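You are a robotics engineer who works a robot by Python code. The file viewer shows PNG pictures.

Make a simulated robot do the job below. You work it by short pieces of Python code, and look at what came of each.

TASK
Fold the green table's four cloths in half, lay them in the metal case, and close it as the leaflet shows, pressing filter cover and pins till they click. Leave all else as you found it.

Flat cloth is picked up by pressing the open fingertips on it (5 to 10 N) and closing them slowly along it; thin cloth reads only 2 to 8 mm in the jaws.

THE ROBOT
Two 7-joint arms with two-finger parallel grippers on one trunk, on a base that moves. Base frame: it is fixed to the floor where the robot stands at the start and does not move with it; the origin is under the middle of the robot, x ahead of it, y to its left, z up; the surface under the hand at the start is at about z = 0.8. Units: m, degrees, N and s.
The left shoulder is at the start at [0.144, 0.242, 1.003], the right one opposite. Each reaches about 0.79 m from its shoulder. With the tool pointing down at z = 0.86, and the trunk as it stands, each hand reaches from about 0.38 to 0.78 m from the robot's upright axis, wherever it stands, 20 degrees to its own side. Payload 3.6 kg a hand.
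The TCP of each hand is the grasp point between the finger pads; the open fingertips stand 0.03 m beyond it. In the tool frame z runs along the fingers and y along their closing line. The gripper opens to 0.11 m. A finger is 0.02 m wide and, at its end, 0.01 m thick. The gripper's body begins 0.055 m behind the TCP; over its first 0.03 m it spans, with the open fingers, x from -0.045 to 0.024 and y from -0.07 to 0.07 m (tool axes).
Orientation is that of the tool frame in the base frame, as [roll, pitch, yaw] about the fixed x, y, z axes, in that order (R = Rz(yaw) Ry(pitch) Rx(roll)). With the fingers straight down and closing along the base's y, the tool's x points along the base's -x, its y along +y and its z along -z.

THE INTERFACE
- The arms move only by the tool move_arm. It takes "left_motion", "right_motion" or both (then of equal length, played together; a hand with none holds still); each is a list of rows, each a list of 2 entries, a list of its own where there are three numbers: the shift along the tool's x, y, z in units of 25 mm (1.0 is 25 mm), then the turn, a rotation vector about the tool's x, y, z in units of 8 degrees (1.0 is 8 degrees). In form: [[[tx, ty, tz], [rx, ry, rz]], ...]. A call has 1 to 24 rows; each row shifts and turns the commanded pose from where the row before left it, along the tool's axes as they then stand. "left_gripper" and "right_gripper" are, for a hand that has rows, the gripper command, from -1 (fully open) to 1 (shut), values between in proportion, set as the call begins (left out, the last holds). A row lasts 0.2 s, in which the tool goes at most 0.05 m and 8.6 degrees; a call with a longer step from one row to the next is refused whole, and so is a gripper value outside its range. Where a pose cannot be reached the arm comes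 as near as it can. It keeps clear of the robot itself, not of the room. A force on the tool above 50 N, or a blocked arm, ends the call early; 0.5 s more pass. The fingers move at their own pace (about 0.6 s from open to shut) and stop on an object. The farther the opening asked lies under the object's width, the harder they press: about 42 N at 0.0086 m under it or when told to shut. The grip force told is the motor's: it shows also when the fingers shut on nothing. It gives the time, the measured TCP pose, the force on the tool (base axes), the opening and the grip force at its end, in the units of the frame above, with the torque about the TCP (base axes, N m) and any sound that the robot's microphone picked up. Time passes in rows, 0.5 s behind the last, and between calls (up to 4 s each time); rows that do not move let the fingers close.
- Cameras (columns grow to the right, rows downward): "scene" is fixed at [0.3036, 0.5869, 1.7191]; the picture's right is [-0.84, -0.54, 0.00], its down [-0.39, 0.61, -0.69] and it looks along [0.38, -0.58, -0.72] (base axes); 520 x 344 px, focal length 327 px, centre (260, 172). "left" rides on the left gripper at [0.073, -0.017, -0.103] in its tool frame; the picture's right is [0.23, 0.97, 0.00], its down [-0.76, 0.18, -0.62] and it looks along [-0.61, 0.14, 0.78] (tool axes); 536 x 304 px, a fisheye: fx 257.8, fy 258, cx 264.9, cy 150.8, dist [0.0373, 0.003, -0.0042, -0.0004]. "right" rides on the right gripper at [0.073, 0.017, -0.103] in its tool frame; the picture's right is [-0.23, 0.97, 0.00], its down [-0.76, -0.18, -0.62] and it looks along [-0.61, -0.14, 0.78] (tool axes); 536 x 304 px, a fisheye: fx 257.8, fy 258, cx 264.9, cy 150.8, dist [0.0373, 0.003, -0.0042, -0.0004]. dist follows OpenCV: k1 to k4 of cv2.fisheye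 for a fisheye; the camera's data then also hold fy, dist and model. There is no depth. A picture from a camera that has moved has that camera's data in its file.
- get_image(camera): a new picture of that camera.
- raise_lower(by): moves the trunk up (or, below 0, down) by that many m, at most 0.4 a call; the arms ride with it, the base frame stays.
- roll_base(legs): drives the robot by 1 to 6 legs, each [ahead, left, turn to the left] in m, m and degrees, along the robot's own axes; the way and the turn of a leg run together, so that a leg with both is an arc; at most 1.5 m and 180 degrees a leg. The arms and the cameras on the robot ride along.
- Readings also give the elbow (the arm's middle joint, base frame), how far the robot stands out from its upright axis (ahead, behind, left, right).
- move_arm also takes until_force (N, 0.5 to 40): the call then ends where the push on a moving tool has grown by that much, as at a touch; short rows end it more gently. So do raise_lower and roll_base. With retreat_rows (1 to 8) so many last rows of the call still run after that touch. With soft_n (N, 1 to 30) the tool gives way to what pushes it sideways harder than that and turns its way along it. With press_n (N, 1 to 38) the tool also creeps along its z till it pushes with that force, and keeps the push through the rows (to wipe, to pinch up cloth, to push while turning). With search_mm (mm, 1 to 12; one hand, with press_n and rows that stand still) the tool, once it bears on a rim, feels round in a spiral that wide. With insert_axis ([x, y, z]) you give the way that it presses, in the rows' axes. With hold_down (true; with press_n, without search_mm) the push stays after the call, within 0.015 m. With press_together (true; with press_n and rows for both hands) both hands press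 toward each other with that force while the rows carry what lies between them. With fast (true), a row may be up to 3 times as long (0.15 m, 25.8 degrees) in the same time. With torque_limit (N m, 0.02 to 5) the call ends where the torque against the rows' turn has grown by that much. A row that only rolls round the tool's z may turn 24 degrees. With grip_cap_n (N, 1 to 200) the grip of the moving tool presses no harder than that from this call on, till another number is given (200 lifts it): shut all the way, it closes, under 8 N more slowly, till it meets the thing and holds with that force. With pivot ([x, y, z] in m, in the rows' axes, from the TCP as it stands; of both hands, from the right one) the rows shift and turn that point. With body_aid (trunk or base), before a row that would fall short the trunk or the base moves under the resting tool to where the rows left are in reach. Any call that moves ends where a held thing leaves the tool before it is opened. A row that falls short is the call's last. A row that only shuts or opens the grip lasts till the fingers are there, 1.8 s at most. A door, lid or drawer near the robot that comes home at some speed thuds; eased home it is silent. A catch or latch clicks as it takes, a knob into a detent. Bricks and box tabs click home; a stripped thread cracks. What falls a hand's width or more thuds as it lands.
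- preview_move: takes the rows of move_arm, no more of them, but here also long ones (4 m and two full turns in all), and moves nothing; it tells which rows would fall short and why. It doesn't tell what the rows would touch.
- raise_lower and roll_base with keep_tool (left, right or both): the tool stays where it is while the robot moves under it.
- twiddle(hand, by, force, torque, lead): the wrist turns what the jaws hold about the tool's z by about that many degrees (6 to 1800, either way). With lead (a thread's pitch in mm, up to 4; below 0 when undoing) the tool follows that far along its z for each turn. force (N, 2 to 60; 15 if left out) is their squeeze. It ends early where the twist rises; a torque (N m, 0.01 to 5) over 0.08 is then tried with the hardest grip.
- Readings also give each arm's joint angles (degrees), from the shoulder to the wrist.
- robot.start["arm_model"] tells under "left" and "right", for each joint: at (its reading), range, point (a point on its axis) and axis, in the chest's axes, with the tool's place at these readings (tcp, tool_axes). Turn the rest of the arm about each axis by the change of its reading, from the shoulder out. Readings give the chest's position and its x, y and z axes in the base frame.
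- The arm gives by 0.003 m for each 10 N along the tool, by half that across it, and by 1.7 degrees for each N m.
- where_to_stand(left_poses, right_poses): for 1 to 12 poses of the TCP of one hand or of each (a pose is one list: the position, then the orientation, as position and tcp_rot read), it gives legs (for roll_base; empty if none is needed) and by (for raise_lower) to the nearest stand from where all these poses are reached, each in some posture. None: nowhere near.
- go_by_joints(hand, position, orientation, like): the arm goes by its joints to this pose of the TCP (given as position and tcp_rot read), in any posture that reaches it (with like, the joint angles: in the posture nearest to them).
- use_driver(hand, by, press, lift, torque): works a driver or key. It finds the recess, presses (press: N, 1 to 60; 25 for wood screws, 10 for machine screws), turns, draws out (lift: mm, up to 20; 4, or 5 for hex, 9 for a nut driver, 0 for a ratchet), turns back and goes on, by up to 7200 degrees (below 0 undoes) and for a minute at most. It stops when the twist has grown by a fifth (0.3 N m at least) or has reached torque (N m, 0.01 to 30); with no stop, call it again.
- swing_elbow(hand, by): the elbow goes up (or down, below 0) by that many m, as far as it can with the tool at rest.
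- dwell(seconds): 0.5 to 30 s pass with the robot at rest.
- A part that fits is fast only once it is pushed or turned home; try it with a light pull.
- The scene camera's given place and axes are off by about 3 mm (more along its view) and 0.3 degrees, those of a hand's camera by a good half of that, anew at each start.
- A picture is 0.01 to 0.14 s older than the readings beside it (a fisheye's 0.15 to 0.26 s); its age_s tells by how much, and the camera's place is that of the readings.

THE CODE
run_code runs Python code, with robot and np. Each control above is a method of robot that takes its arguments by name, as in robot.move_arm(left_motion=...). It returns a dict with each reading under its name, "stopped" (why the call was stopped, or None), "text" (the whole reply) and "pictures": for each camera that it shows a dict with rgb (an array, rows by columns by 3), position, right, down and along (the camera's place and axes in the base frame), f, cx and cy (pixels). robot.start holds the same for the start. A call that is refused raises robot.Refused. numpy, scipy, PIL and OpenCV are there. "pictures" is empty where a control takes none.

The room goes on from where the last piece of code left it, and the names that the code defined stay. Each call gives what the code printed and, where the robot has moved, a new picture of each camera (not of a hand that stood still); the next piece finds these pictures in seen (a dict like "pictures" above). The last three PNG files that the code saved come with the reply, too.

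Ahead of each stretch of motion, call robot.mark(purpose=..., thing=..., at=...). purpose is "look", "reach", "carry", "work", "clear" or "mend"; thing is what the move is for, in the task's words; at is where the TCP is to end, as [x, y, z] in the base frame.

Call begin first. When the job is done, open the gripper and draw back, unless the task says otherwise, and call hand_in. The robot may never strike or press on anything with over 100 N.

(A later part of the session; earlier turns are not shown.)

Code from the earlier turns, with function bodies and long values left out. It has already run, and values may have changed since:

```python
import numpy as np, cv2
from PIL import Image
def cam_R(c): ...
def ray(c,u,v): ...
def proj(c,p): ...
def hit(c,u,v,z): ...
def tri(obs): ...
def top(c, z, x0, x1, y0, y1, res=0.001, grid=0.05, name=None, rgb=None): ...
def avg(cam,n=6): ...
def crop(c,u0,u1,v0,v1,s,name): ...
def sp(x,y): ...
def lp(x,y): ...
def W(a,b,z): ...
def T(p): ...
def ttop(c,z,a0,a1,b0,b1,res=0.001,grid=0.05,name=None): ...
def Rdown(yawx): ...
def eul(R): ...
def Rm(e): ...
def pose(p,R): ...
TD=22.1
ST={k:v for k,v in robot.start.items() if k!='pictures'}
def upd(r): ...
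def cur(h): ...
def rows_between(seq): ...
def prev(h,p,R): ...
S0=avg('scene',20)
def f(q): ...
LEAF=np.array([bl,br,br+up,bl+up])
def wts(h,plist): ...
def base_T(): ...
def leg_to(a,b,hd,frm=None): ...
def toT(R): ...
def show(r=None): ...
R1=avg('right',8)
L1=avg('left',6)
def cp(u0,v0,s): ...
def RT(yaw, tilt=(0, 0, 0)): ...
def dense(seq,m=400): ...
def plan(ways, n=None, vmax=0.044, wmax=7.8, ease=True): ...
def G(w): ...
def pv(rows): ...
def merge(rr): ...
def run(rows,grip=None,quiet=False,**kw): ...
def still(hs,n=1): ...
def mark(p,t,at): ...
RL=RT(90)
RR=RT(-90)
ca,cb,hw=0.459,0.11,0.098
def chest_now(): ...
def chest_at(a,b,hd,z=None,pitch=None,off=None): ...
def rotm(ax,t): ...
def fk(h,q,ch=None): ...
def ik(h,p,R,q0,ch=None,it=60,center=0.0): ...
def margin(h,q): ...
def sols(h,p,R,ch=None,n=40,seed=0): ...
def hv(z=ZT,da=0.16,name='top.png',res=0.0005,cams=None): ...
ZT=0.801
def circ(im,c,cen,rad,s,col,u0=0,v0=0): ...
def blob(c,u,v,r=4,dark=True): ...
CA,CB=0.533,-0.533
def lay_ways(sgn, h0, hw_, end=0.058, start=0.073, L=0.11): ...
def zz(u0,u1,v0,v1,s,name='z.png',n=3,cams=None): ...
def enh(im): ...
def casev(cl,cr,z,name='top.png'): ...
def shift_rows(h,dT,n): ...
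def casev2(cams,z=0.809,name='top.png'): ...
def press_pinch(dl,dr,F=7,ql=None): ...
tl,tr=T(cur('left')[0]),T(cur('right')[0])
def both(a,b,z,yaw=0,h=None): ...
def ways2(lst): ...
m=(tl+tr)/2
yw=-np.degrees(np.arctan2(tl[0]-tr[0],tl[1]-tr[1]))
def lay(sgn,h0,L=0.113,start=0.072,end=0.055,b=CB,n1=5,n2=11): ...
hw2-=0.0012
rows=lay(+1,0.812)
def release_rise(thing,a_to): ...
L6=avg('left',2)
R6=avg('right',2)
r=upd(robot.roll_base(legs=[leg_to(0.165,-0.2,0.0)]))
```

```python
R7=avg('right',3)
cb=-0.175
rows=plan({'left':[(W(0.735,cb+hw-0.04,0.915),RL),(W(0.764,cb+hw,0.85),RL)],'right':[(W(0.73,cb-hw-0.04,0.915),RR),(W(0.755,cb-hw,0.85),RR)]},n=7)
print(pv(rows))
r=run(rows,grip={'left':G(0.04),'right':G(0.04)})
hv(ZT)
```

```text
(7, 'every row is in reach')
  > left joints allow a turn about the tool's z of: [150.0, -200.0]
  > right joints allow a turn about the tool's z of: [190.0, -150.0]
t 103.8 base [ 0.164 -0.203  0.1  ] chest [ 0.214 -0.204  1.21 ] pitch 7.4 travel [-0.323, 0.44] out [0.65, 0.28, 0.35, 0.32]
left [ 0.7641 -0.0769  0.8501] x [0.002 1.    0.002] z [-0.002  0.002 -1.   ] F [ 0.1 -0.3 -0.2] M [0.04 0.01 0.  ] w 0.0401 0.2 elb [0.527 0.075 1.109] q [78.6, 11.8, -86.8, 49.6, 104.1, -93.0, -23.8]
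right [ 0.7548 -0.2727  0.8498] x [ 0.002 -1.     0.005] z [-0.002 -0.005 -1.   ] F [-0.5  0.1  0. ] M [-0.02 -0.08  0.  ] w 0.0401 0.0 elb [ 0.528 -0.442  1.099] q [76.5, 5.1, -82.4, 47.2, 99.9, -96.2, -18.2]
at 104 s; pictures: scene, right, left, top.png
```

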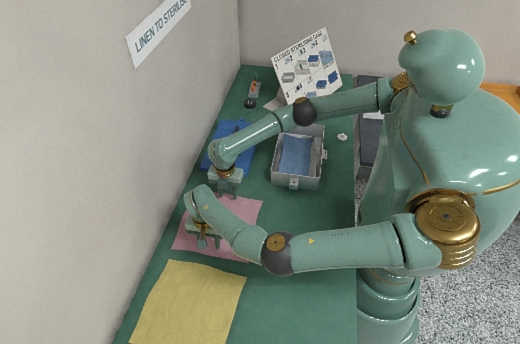

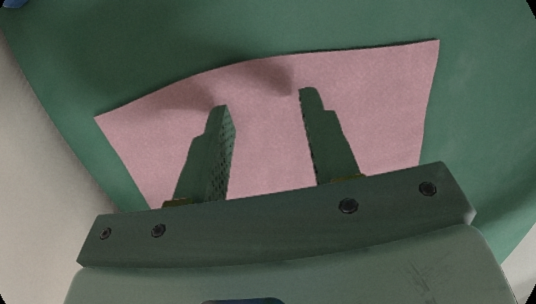

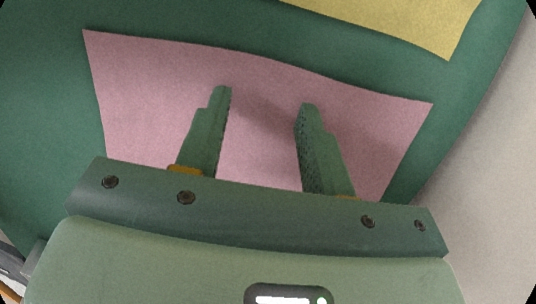

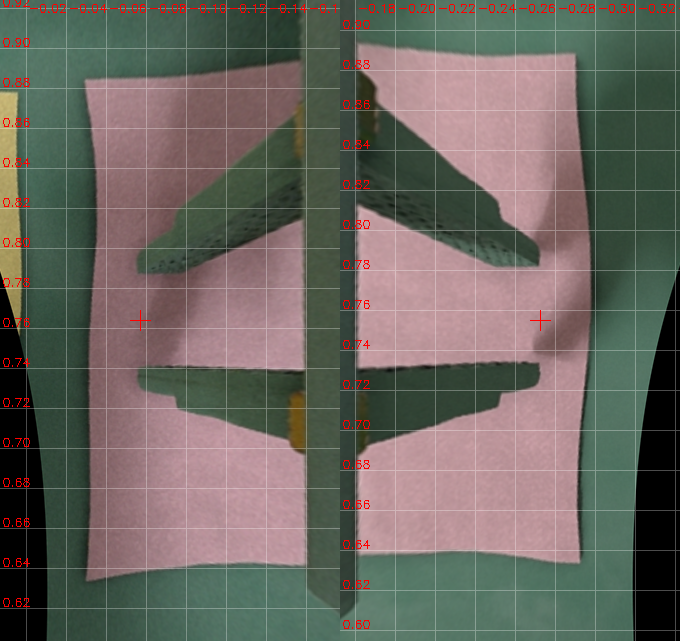

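```python
show()
press_pinch([0.004,0,-0.011],[0.004,0.001,-0.011])
mark('work','pink cloth',cur('left')[0])
r=run(still(['left','right'],6),grip={'left':1,'right':1},press_n=7,grip_cap_n=25)
hv(ZT)
```

```text
t 103.8 base [ 0.164 -0.203  0.1  ] chest [ 0.214 -0.204  1.21 ] pitch 7.4 travel [-0.323, 0.44] out [0.65, 0.28, 0.35, 0.32]
left [ 0.7641 -0.0769  0.8501] x [0.002 1.    0.002] z [-0.002  0.002 -1.   ] F [ 0.1 -0.3 -0.2] M [0.04 0.01 0.  ] w 0.0401 0.2 elb [0.527 0.075 1.109] q [78.6, 11.8, -86.8, 49.6, 104.1, -93.0, -23.8]
right [ 0.7548 -0.2727  0.8498] x [ 0.002 -1.     0.005] z [-0.002 -0.005 -1.   ] F [-0.5  0.1  0. ] M [-0.02 -0.08  0.  ] w 0.0401 0.0 elb [ 0.528 -0.442  1.099] q [76.5, 5.1, -82.4, 47.2, 99.9, -96.2, -18.2]
  > left joints allow a turn about the tool's z of: [140.0, -200.0]
  > right joints allow a turn about the tool's z of: [190.0, -150.0]
t 105.5 base [ 0.164 -0.203  0.1  ] chest [ 0.213 -0.204  1.209] pitch 7.3 travel [-0.323, 0.44] out [0.66, 0.28, 0.33, 0.3]
left [ 0.768  -0.0767  0.8317] x [-0.     1.     0.003] z [ 0.002  0.003 -1.   ] F [1.1 0.8 8.1] M [ 0.09 -0.01  0.  ] w 0.0401 0.2 elb [0.526 0.06  1.1  ] q [76.9, 9.0, -86.3, 43.3, 102.1, -90.3, -28.0]
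right [ 0.7582 -0.2715  0.8302] x [-0.    -1.     0.007] z [ 0.003 -0.007 -1.   ] F [-2.4 -2.3  6.4] M [-0.03 -0.12 -0.03] w 0.0401 0.0 elb [ 0.524 -0.426  1.092] q [75.0, 1.9, -82.2, 40.3, 97.4, -92.8, -22.9]
  > left joints allow a turn about the tool's z of: [140.0, -200.0]
  > right joints allow a turn about the tool's z of: [190.0, -140.0]
t 108.5 base [ 0.164 -0.203  0.1  ] chest [ 0.213 -0.204  1.209] pitch 7.3 travel [-0.323, 0.44] out [0.66, 0.28, 0.33, 0.3]
left [ 0.7673 -0.0771  0.8318] x [ 0.003  1.    -0.002] z [ 0.005 -0.002 -1.   ] F [-1.  -1.1  7.3] M [0.06 0.02 0.02] w 0.0022 26.3 elb [0.526 0.063 1.099] q [76.8, 9.6, -86.2, 44.4, 101.9, -90.1, -27.8]
right [ 0.7584 -0.2712  0.8301] x [-0.002 -1.     0.   ] z [ 0.007 -0.    -1.   ] F [0.6 0.9 7.1] M [-0.   -0.16  0.  ] w 0.0022 25.7 elb [ 0.525 -0.428  1.091] q [74.9, 2.3, -81.9, 41.0, 97.2, -92.5, -22.8]
at 109 s; pictures: scene, right, left, top.png
```

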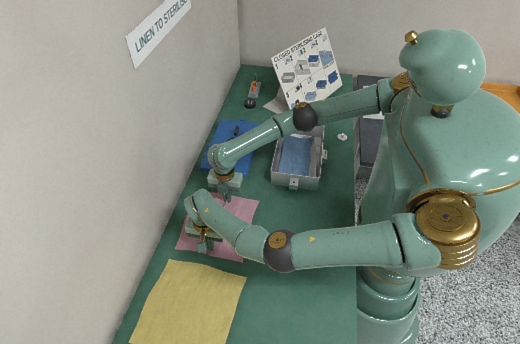

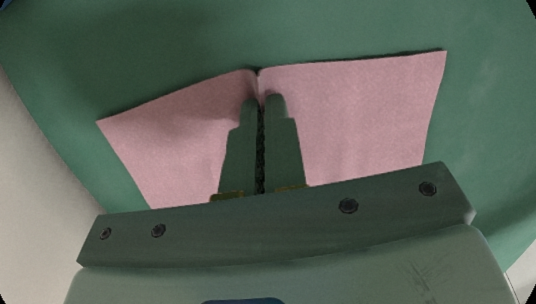

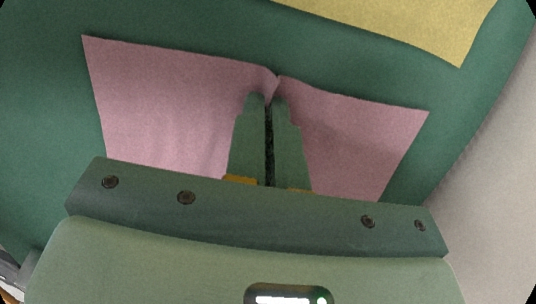

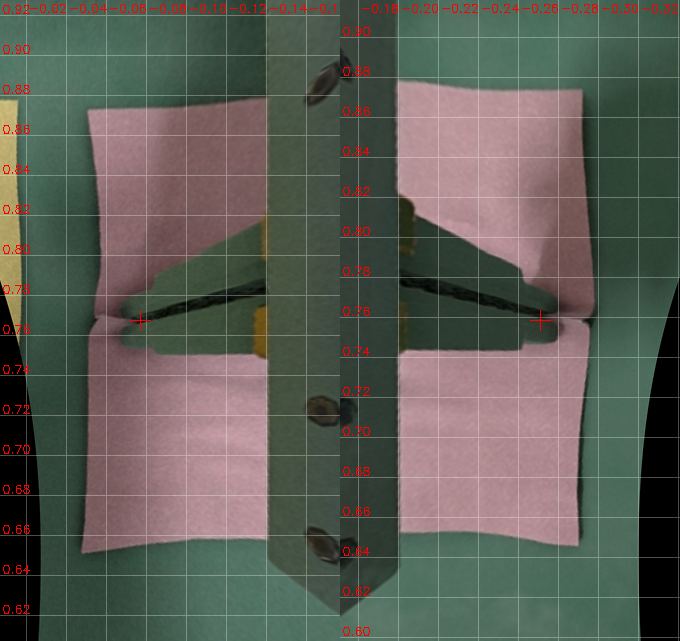

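```python
tl,tr=T(cur('left')[0]),T(cur('right')[0]); hw2=np.linalg.norm((tl-tr)[:2])/2-0.001
m=(tl+tr)/2; yw=-np.degrees(np.arctan2(tl[0]-tr[0],tl[1]-tr[1])); print(m,yw,hw2)
w=ways2([(m[0],m[1],0.93,yw),(m[0]-0.02,m[1]-0.015,1.02,yw/2),(0.68,-0.26,1.05,0),(0.648,-0.318,1.05,0)])
w['left'][0]=(w['left'][0][0],RL); w['right'][0]=(w['right'][0][0],RR)
w['left'][1]=(w['left'][1][0],RL); w['right'][1]=(w['right'][1][0],RR)
rows=plan(w,vmax=0.032); print(pv(rows))
mark('carry','pink cloth',W(0.478,CB+hw2,0.858))
r=run(rows,quiet=True)
if not r['stopped'] and min(ST['left_grip_width'],ST['right_grip_width'])>0.001:
    r=upd(robot.roll_base(legs=[leg_to(0.10,-0.415,0.0)]))
show(r)
zz(180,360,0,150,5)
```

```text
[ 0.76283064 -0.17413968  0.83095   ] -2.610875554094152 0.09611417249814778
(15, 'every row is in reach')
t 114.7 base [ 0.104 -0.42   0.2  ] chest [ 0.151 -0.416  1.209] pitch 7.4 travel [-0.323, 0.44] out [0.54, 0.3, 0.31, 0.51]
left [ 0.5874 -0.4358  1.0475] x [-0.     1.     0.002] z [-0.009  0.002 -1.   ] F [-0.2 -0.2 -0.3] M [ 0.03 -0.02 -0.01] w 0.0022 25.7 elb [ 0.482 -0.166  1.23 ] q [101.6, 6.6, -90.0, 80.9, 130.8, -111.5, 20.6]
right [ 0.5863 -0.6288  1.0472] x [-0.002 -1.     0.003] z [-0.01  -0.003 -1.   ] F [-0.3 -0.1  0. ] M [ 0.01 -0.05 -0.01] w 0.0022 25.6 elb [ 0.412 -0.856  1.198] q [94.1, 44.5, -80.1, 103.0, 131.8, -121.9, 10.5]
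at 116 s; pictures: scene, right, left, z.png
```

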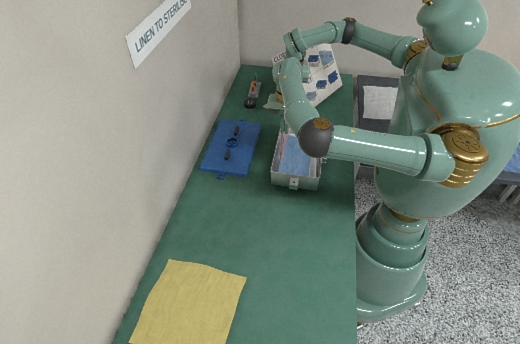

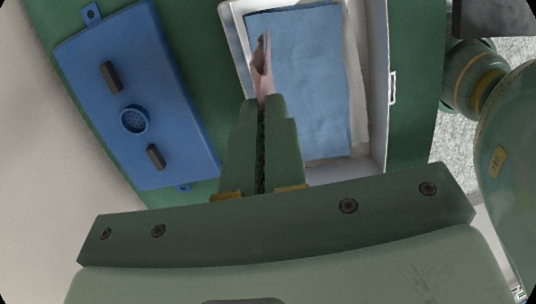

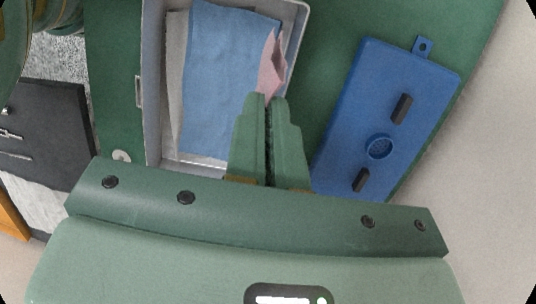

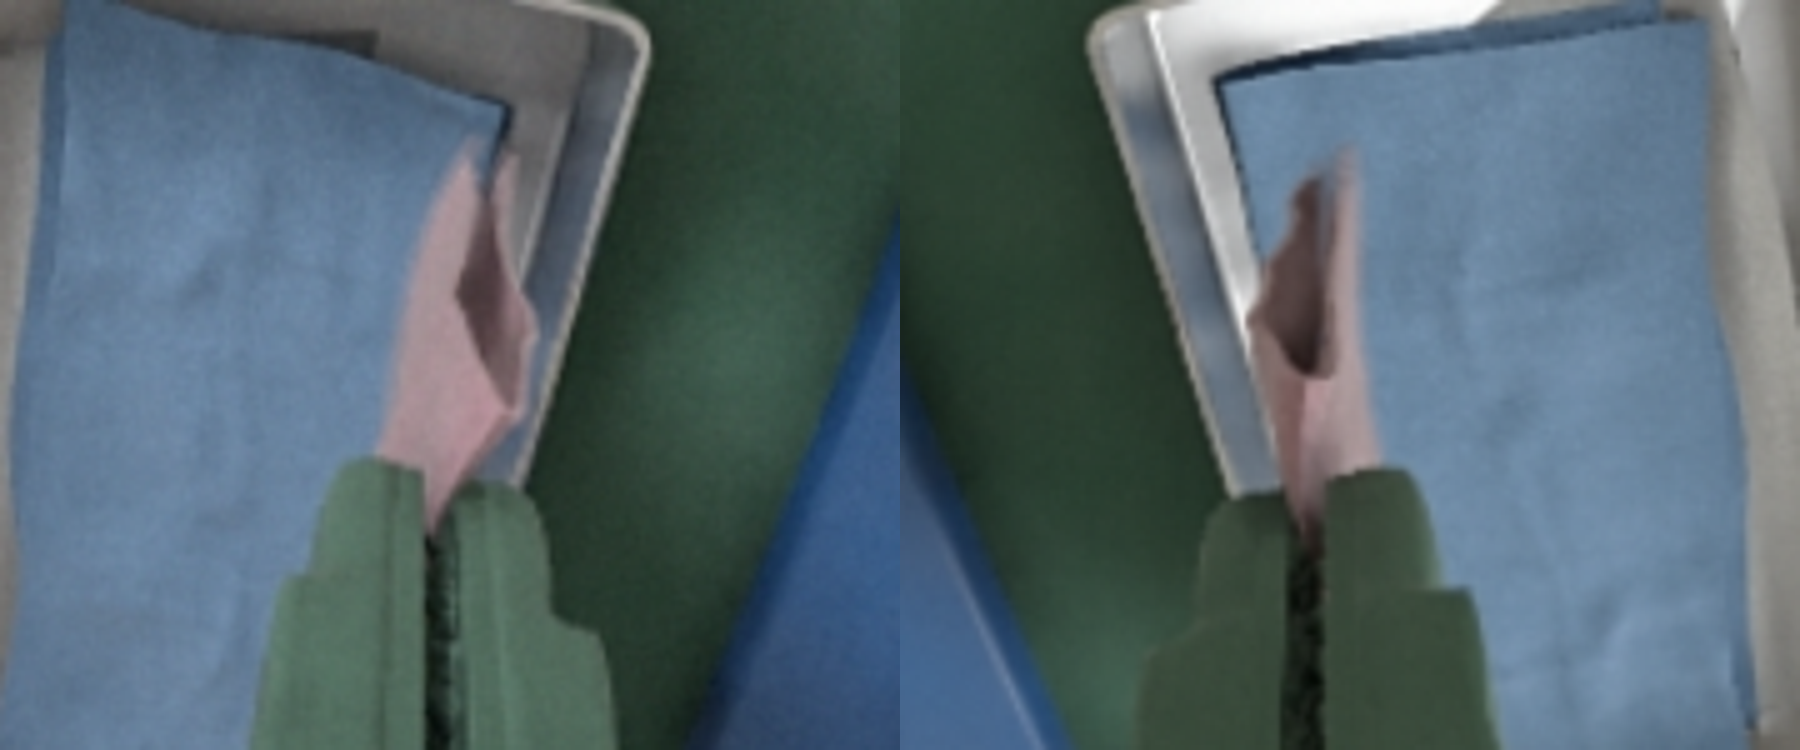

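```python
L8=avg('left',4); R8=avg('right',4)
rows=lay(-1,0.817); print(pv(rows))
mark('carry','pink cloth',W(0.478,CB+hw2,0.857))
r=run(rows)
L6=avg('left',3); R6=avg('right',3); casev(L6,R6,0.818)
```

```text
(16, 'every row is in reach')
  > left joints allow a turn about the tool's z of: [200.0, -140.0]
  > right joints allow a turn about the tool's z of: [160.0, -180.0]
t 119.5 base [ 0.104 -0.42   0.2  ] chest [ 0.15  -0.416  1.209] pitch 7.4 travel [-0.323, 0.44] out [0.44, 0.3, 0.32, 0.54]
left [ 0.4773 -0.4372  0.8571] x [0.    1.    0.005] z [ 0.     0.005 -1.   ] F [ 0.  -0.2 -0.1] M [ 0.03 -0.02  0.  ] w 0.0022 25.7 elb [ 0.468 -0.156  1.111] q [80.6, 8.6, -101.6, 98.8, 99.8, -95.1, 32.4]
right [ 0.478  -0.6289  0.8571] x [-0.    -1.     0.002] z [-0.    -0.002 -1.   ] F [-0.2  0.2  0.1] M [-0.03 -0.04 -0.01] w 0.0022 25.9 elb [ 0.353 -0.886  1.093] q [64.5, 52.0, -83.6, 120.9, 93.7, -100.6, 10.4]
at 120 s; pictures: scene, right, left, top.png
```

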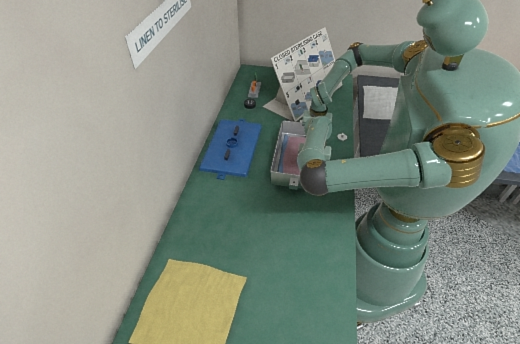

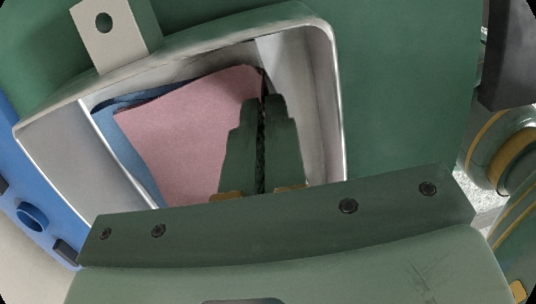

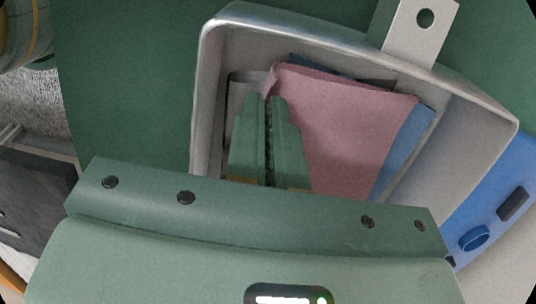

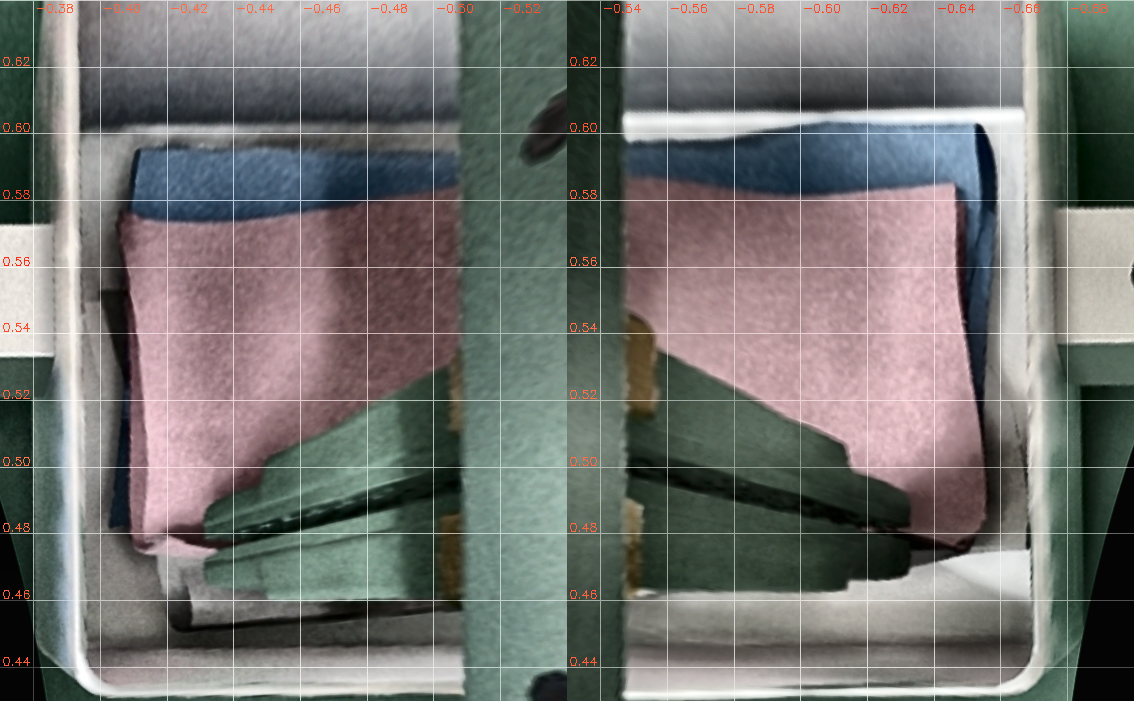

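```python
release_rise('pink cloth',0.52)
crop(L1,180,330,0,140,8,'a.png')
r=robot.where_to_stand(left_poses=[pose(W(0.763,0.213,0.83),RL)],right_poses=[pose(W(0.74,0.017,0.83),RR)]); print(r['text'])
def stand_of(r):
    x,y,th=ST['robot x, y, heading']
    for l in r['legs'] or []:
        t=np.radians(th); x+=l[0]*np.cos(t)-l[1]*np.sin(t); y+=l[0]*np.sin(t)+l[1]*np.cos(t); th+=l[2]
    return (np.round(T([x,y,0])[:2],3).tolist(),round(th-TD,1),r['by'])
print(stand_of(r))
for bb in(0.0,0.04,0.08):
  ch=chest_at(0.165,bb,0)
  for h,p,R in[('left',W(0.763,0.213,0.83),RL),('right',W(0.74,0.017,0.83),RR)]:
    q,e,pts_=ik(h,p,R,ST[h+'_joint angles'],ch,center=10); print(bb,h,np.round(q),round(e,4))
```

```text
> left joints allow a turn about the tool's z of: [220.0, -190.0]
  > right joints allow a turn about the tool's z of: [160.0, -210.0]
t 121.6 base [ 0.104 -0.42   0.2  ] chest [ 0.151 -0.416  1.209] pitch 7.4 travel [-0.323, 0.44] out [0.47, 0.3, 0.32, 0.54]
left [ 0.5199 -0.4351  0.9401] x [-0.     1.     0.005] z [-0.003  0.005 -1.   ] F [-0.  -0.1 -0.2] M [0.01 0.01 0.01] w 0.0143 0.1 elb [ 0.48  -0.152  1.168] q [90.8, 9.4, -96.5, 96.3, 114.0, -100.6, 28.7]
right [ 0.5203 -0.6307  0.9401] x [-0.    -1.     0.003] z [-0.002 -0.003 -1.   ] F [-0.1 -0.2 -0.2] M [ 0.01 -0.    0.  ] w 0.0143 0.1 elb [ 0.378 -0.882  1.137] q [77.6, 50.9, -81.0, 118.0, 111.6, -110.0, 11.7]
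legs: [[0.225, 0.975, 0.0], [0.0, 0.0, -30.0]]
by: -0.3
([0.325, 0.556], -29.8, -0.3)
0.0 left [ 70.  21. -72.  52.  95. -97. -32.] 0.0
0.0 right [ 74. -16. -71.  20.  86. -92. -26.] 0.0
0.04 left [ 71.  16. -73.  50.  94. -97. -28.] 0.0
0.04 right [ 71.  -4. -73.  39.  89. -97. -19.] 0.0
0.08 left [ 71.  10. -73.  46.  93. -97. -26.] 0.0
0.08 right [ 70.   4. -74.  49.  91. -99. -17.] 0.0
at 122 s; pictures: scene, right, left, a.png
```

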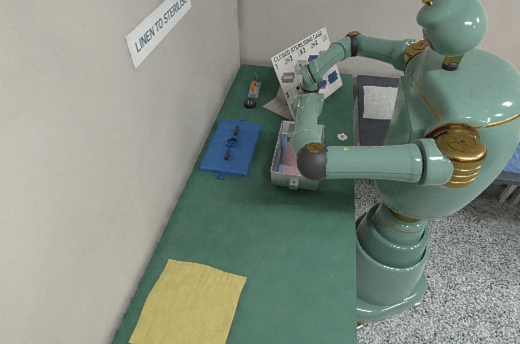

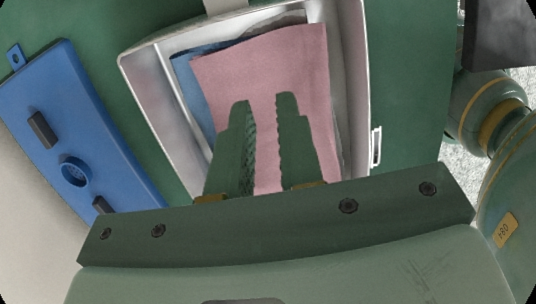

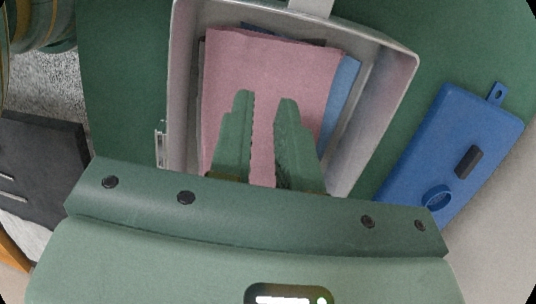

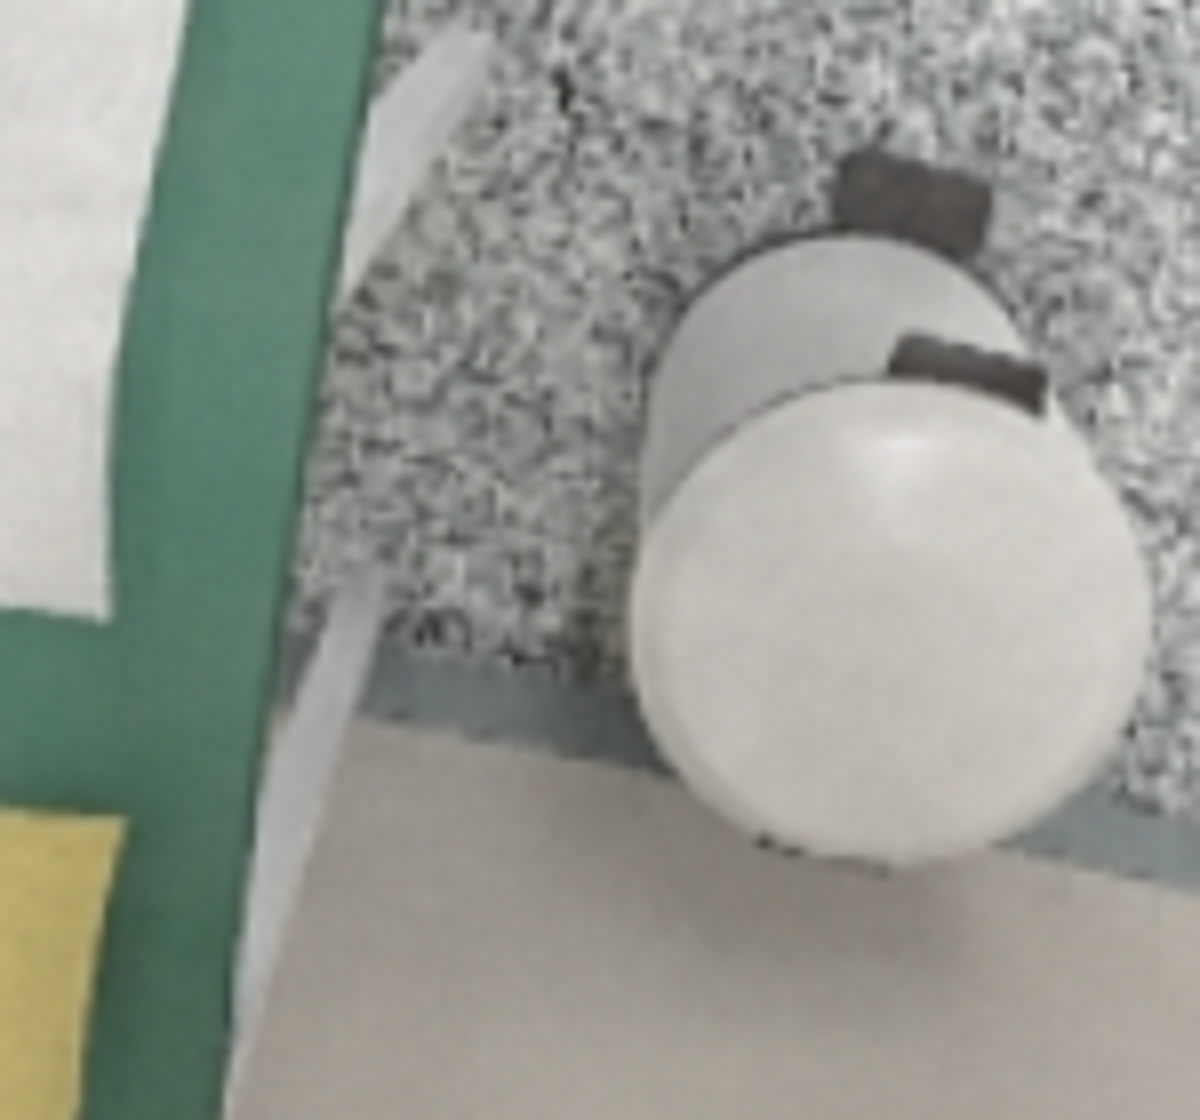

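```python
f=cp(180,0,8)
print([np.round(T(hit(L1,*f(*p),0.0)),3) for p in [(450,25),(492,38),(340,592),(385,575)]])
S7=avg('scene',4)
ims=[]
for z in(0.05,0.15):
    ims.append(ttop(S7,z,-0.3,0.5,-0.85,0.0,res=0.0012,grid=0.05))
Image.fromarray(np.hstack(ims)).save('top.png'); print(base_T())
```

```text
[array([0.536, 0.226, 0.   ]), array([0.539, 0.252, 0.   ]), array([0.91 , 0.224, 0.   ]), array([ 0.892,  0.251, -0.   ])]
[ 0.10388271 -0.41982858  0.2       ]
at 122 s; pictures: top.png
```

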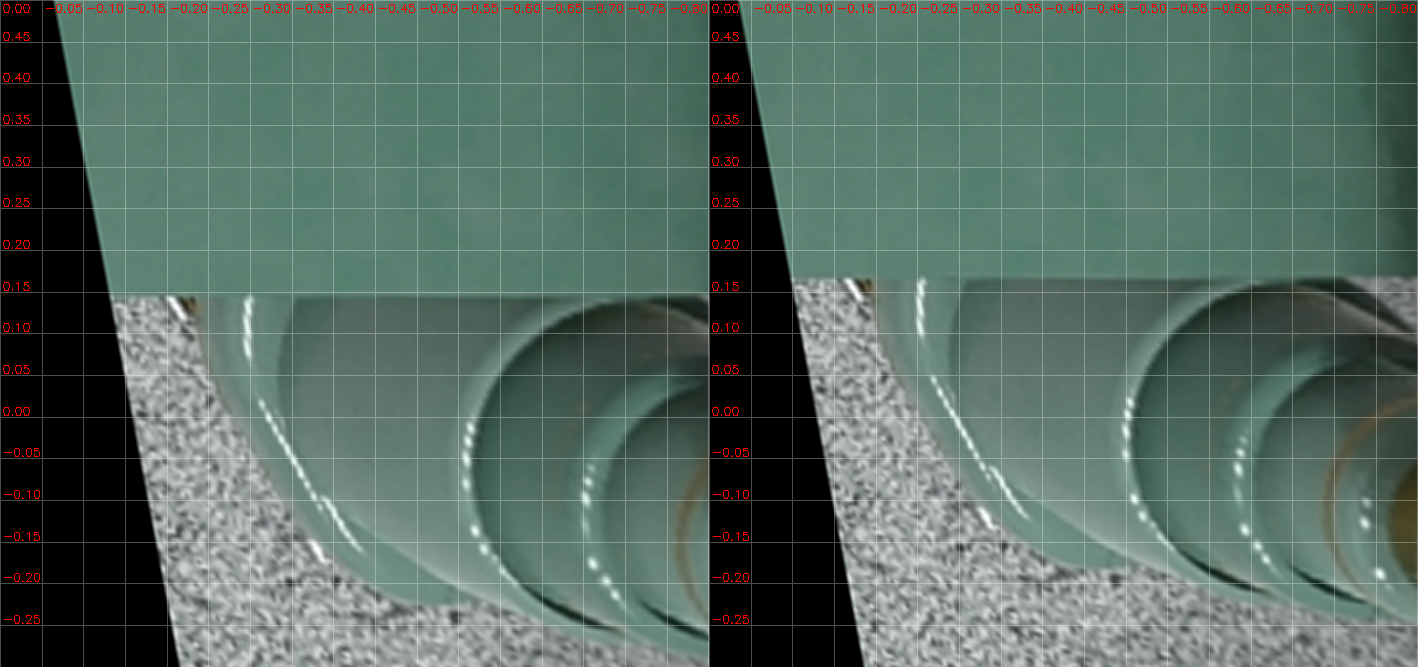

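```python
mark('reach','yellow cloth',W(0.764,0.213,0.831))
r=upd(robot.roll_base(legs=[leg_to(0.165,0.09,0.0)])); show(r)
if not r['stopped']:
    cb=0.117; RLy=RT(87); RRy=RT(-93)
    rows=plan({'left':[(W(0.725,cb+hw-0.03,0.915),RLy),(W(0.764,cb+hw,0.85),RLy)],'right':[(W(0.705,cb-hw-0.03,0.915),RRy),(W(0.742,cb-hw,0.85),RRy)]},n=8)
    print(pv(rows))
    r=run(rows,grip={'left':G(0.04),'right':G(0.04)})
    hv(ZT)
```

```text
t 124.9 base [0.164 0.101 0.   ] chest [0.213 0.101 1.209] pitch 7.4 travel [-0.323, 0.44] out [0.47, 0.3, 0.32, 0.54]
left [0.5825 0.0802 0.9397] x [0.003 1.    0.005] z [-0.003  0.005 -1.   ] F [ 0.1 -0.1  0. ] M [0.02 0.01 0.01] w 0.0143 0.1 elb [0.544 0.363 1.168] q [90.8, 9.4, -96.5, 96.4, 113.8, -100.5, 28.8]
right [ 0.5814 -0.1155  0.94  ] x [-0.005 -1.     0.002] z [-0.002 -0.002 -1.   ] F [-0.1  0.   0. ] M [-0.   -0.01  0.  ] w 0.0143 0.2 elb [ 0.437 -0.366  1.137] q [77.4, 51.1, -80.9, 118.2, 111.4, -109.8, 11.6]
(8, 'every row is in reach')
  > left joints allow a turn about the tool's z of: [140.0, -200.0]
  > right joints allow a turn about the tool's z of: [180.0, -160.0]
t 127.0 base [0.164 0.101 0.   ] chest [0.213 0.1   1.209] pitch 7.4 travel [-0.323, 0.44] out [0.65, 0.3, 0.34, 0.34]
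left [0.7639 0.2149 0.85  ] x [ 0.051  0.999 -0.002] z [ 0.002 -0.002 -1.   ] F [-0.2 -0.3 -0.2] M [ 0.04 -0.02  0.01] w 0.0401 0.1 elb [0.529 0.372 1.108] q [78.6, 11.0, -86.7, 49.4, 103.8, -92.8, -25.7]
right [0.7418 0.0189 0.8501] x [-0.051 -0.999  0.003] z [-0.    -0.003 -1.   ] F [ 0.1 -0.1  0. ] M [0. 0. 0.] w 0.0401 0.0 elb [ 0.521 -0.162  1.089] q [74.2, 8.8, -79.0, 54.7, 97.7, -99.5, -11.5]
at 127 s; pictures: scene, right, left, top.png
```

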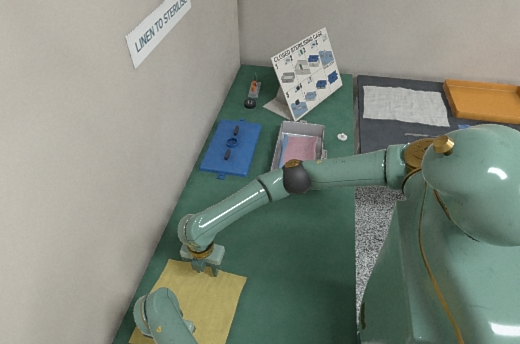

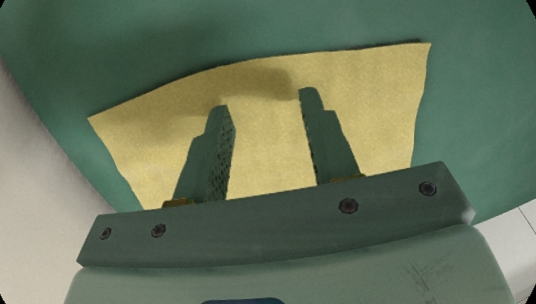

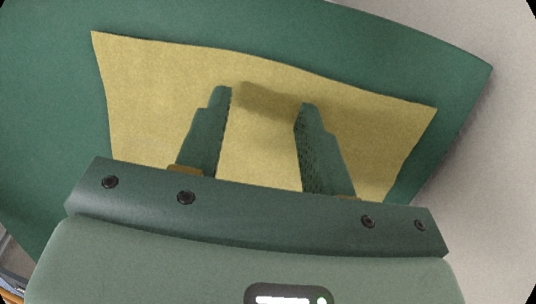

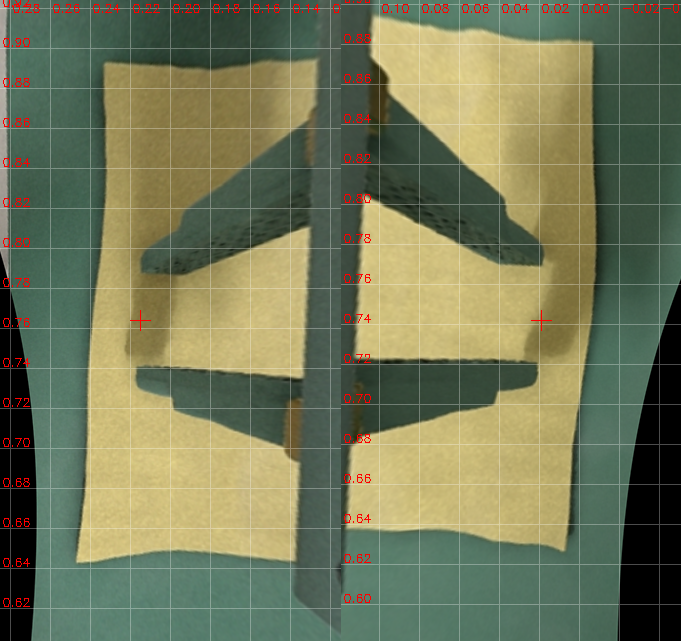

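```python
press_pinch([0.002,-0.001,-0.011],[0.0,0.001,-0.011])
mark('work','yellow cloth',cur('left')[0])
r=run(still(['left','right'],6),grip={'left':1,'right':1},press_n=7,grip_cap_n=25)
hv(ZT)
```

```text
> left joints allow a turn about the tool's z of: [140.0, -200.0]
  > right joints allow a turn about the tool's z of: [190.0, -150.0]
t 128.7 base [0.164 0.101 0.   ] chest [0.212 0.101 1.209] pitch 7.3 travel [-0.323, 0.44] out [0.66, 0.3, 0.33, 0.33]
left [0.7654 0.2139 0.8319] x [0.051 0.999 0.002] z [ 0.004  0.002 -1.   ] F [-0.1  0.7  5.3] M [0.12 0.01 0.02] w 0.0401 0.1 elb [0.527 0.358 1.099] q [76.8, 8.5, -86.4, 44.1, 101.8, -90.4, -29.1]
right [0.7416 0.0197 0.8298] x [-0.051 -0.999  0.005] z [ 0.005 -0.005 -1.   ] F [-2.1 -1.2  8.2] M [-0.07  0.02 -0.01] w 0.0401 0.0 elb [ 0.517 -0.153  1.08 ] q [72.5, 7.1, -79.1, 50.9, 94.8, -96.2, -14.7]
  > left joints allow a turn about the tool's z of: [140.0, -200.0]
  > right joints allow a turn about the tool's z of: [190.0, -150.0]
t 131.7 base [0.164 0.101 0.   ] chest [0.212 0.1   1.209] pitch 7.3 travel [-0.323, 0.44] out [0.65, 0.3, 0.33, 0.33]
left [0.7656 0.2131 0.8318] x [0.054 0.999 0.   ] z [ 0.007 -0.    -1.   ] F [-0.6 -1.4  6.8] M [0.07 0.02 0.06] w 0.0024 26.7 elb [0.527 0.359 1.099] q [76.8, 8.6, -86.3, 44.5, 101.5, -90.2, -29.1]
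right [0.7419 0.0202 0.8299] x [-0.049 -0.999  0.002] z [-0.    -0.002 -1.   ] F [-1.9  1.3  7.5] M [-0.07  0.04  0.02] w 0.0022 26.3 elb [ 0.518 -0.151  1.08 ] q [72.5, 6.9, -78.8, 50.3, 95.1, -96.4, -15.2]
at 132 s; pictures: scene, right, left, top.png
```

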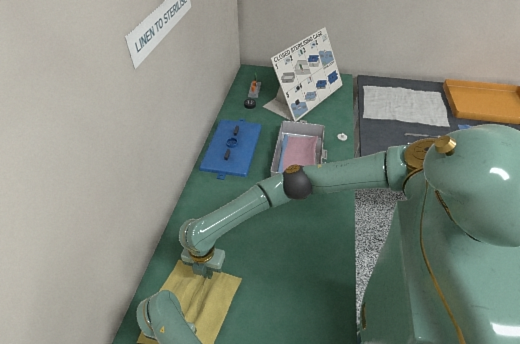

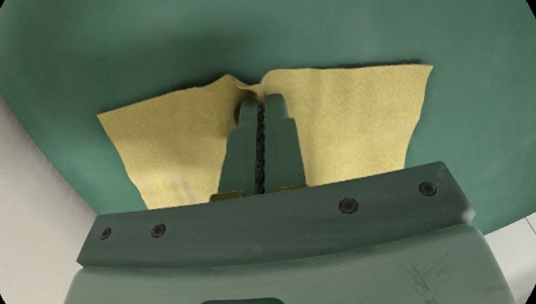

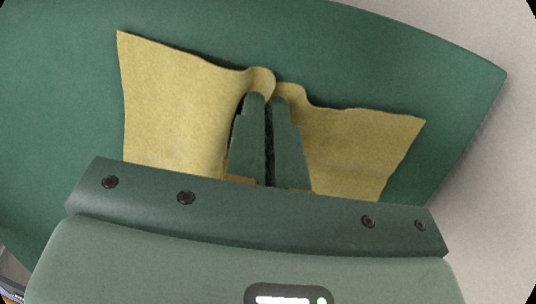

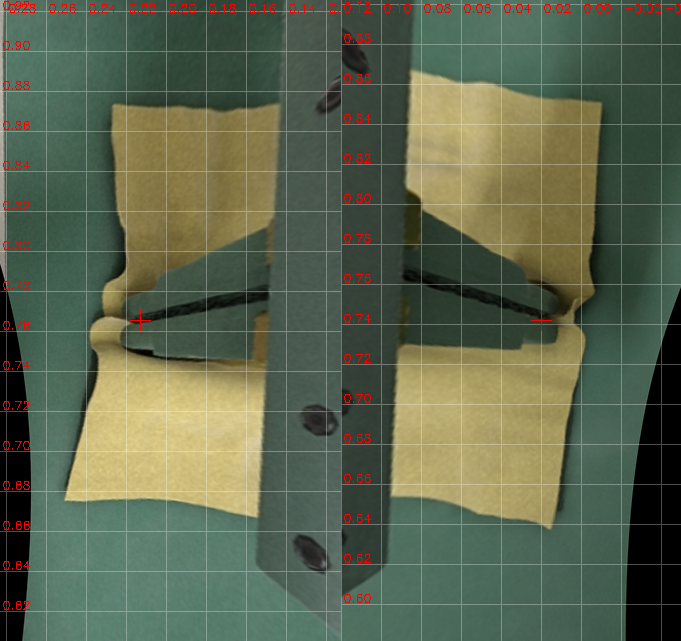

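```python
tl,tr=T(cur('left')[0]),T(cur('right')[0]); hw2=np.linalg.norm((tl-tr)[:2])/2-0.001
m=(tl+tr)/2; yw=-np.degrees(np.arctan2(tl[0]-tr[0],tl[1]-tr[1])); print(m,yw,hw2)
w=ways2([(m[0],m[1],0.93,yw),(m[0]-0.03,m[1]-0.02,1.02,yw/2),(0.63,0.04,1.05,0),(0.55,-0.015,1.05,0)])
w['left'][0]=(w['left'][0][0],RLy); w['right'][0]=(w['right'][0][0],RRy)
w['left'][1]=(w['left'][1][0],RT(88.5)); w['right'][1]=(w['right'][1][0],RT(-91.5))
rows=plan(w,vmax=0.034); print(pv(rows))
mark('carry','yellow cloth',W(0.588,CB+hw2,0.862))
r=run(rows,quiet=True)
zz(180,360,0,150,5,'a.png')
if not r['stopped'] and min(ST['left_grip_width'],ST['right_grip_width'])>0.001:
    r=upd(robot.roll_base(legs=[leg_to(0.10,-0.412,0.0)]))
show(r)
```

```text
[0.75376122 0.11663616 0.83085   ] -7.012903629108678 0.09620037294167134
(16, 'every row is in reach')
t 140.5 base [ 0.103 -0.41   0.3  ] chest [ 0.148 -0.413  1.209] pitch 7.4 travel [-0.323, 0.441] out [0.45, 0.3, 0.32, 0.55]
left [ 0.4866 -0.43    1.048 ] x [-0.007  1.    -0.003] z [-0.007 -0.004 -1.   ] F [-0.2 -1.8 -0.1] M [ 0.01 -0.01 -0.01] w 0.0024 26.1 elb [ 0.476 -0.14   1.249] q [105.4, 10.9, -92.5, 104.9, 130.9, -105.0, 37.0]
right [ 0.4847 -0.6235  1.0469] x [-0.002 -1.    -0.002] z [ 0.002  0.002 -1.   ] F [-0.1  1.3 -0.1] M [ 0.05 -0.01 -0.01] w 0.0022 25.6 elb [ 0.375 -0.889  1.202] q [94.6, 53.9, -80.5, 127.3, 133.5, -119.2, 24.0]
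at 141 s; pictures: scene, right, left, a.png
```

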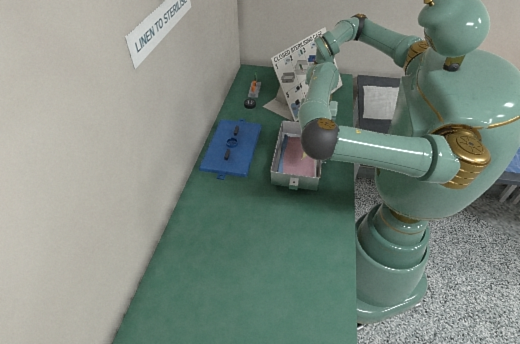

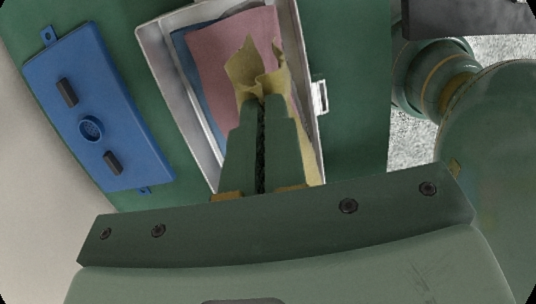

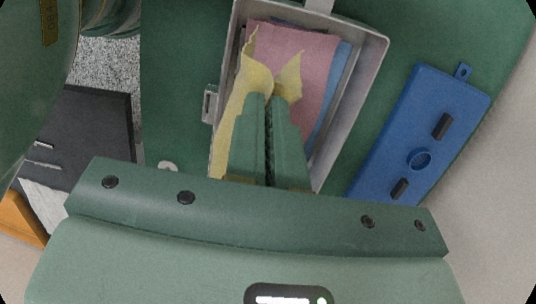

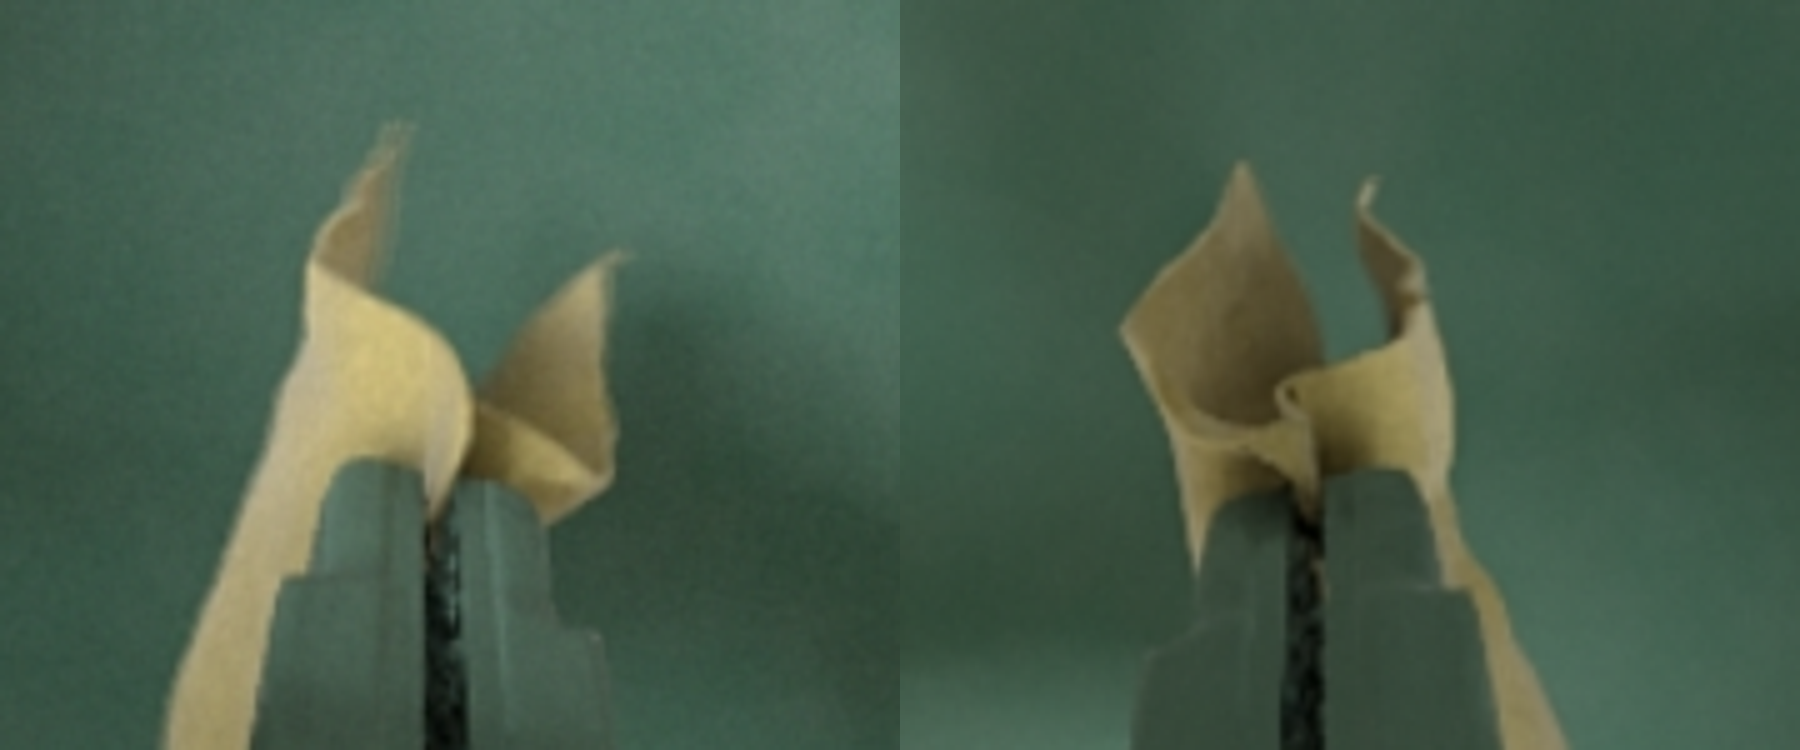

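```python
print(T(hit(seen['left'],211,170,0.91)),T(hit(seen['right'],316,165,0.91)))
L9=avg('left',3); R9=avg('right',3)
hw2-=0.001; h0=0.821; L=0.110; by=CB
p1=[(0.498,1.03),(0.497,1.002),(0.475,0.982),(0.463,h0+L+0.011+0.03)]
r1=plan(ways2([(a,by,z) for a,z in p1]),n=8)
sv={k:ST[k] for k in('left_position','left_tcp_rot','right_position','right_tcp_rot')}
for h,x in zip(('left','right'),both(p1[-1][0],by,p1[-1][1])): ST[h+'_position']=x[0]; ST[h+'_tcp_rot']=eul(x[1])
a0=0.463
p2=[(a0+0.016,L-0.004),(a0+0.042,L-0.018),(a0+0.075,L-0.046),(a0+0.105,L-0.078),(0.589,0.011)]
r2=plan(ways2([(a,by,h0+h+0.03) for a,h in p2]),n=11); ST.update(sv)
rows={h:r1[h]+r2[h] for h in r1}; print(pv(rows))
r=run(rows)
L6=avg('left',3); R6=avg('right',3); casev(L6,R6,0.823)
```

```text
[ 0.45217867 -0.59098416  0.91      ] [ 0.4545165  -0.47162131  0.91      ]
(19, 'every row is in reach')
  > left joints allow a turn about the tool's z of: [180.0, -190.0]
  > right joints allow a turn about the tool's z of: [180.0, -170.0]
t 144.7 base [ 0.104 -0.41   0.3  ] chest [ 0.148 -0.412  1.209] pitch 7.4 travel [-0.323, 0.441] out [0.54, 0.3, 0.3, 0.5]
left [ 0.5896 -0.4377  0.8615] x [0.003 1.    0.002] z [ 0.002  0.002 -1.   ] F [-0.  -0.6 -0.1] M [0.03 0.01 0.  ] w 0.0024 25.7 elb [ 0.468 -0.183  1.117] q [81.2, 3.0, -96.2, 71.1, 104.7, -93.7, 8.2]
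right [ 0.5894 -0.6276  0.861 ] x [ 0.003 -1.    -0.002] z [ 0.002  0.002 -1.   ] F [-0.1  0.5  0.5] M [-0.02  0.01 -0.01] w 0.0022 25.8 elb [ 0.393 -0.839  1.092] q [69.2, 41.3, -78.9, 94.9, 99.7, -100.9, -6.2]
at 145 s; pictures: scene, right, left, top.png
```

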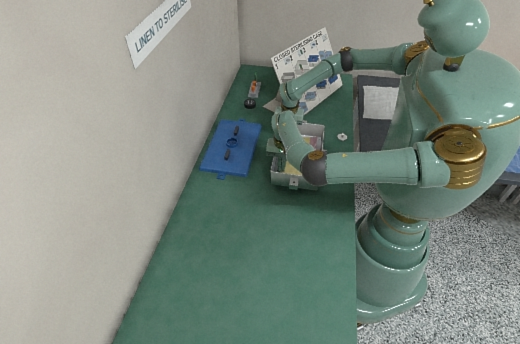

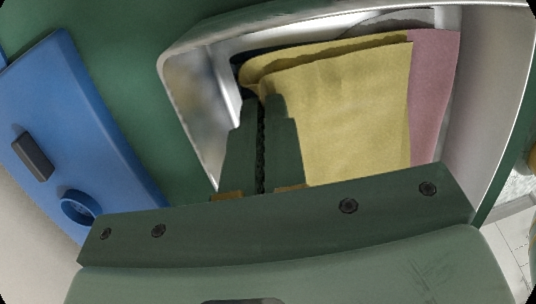

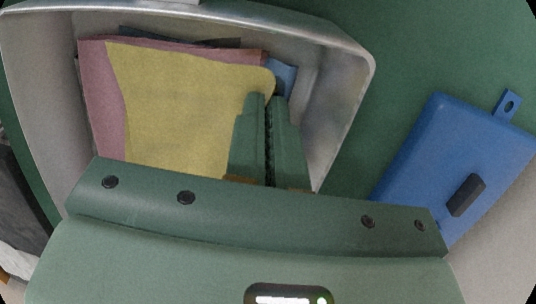

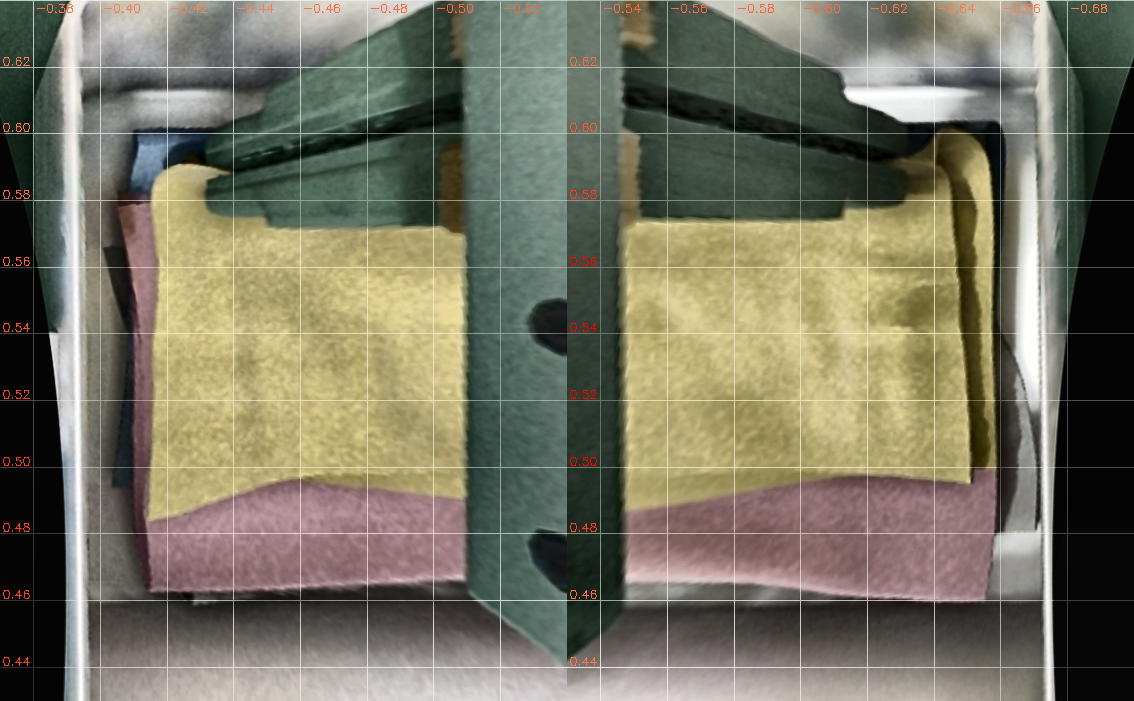

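```python
crop(R1,0,140,90,250,8,'a.png')
crop(S0,235,275,65,115,24,'b.png')
crop(L9,330,510,50,220,7,'c.png')
for c in (R1,):
    print(np.round(proj(c,LEAF),1))
```

```text
[[125.9 128. ]
 [ 10.   97.5]
 [-28.6 193.3]
 [ 90.1 245.3]]
at 145 s; pictures: a.png, b.png, c.png
```

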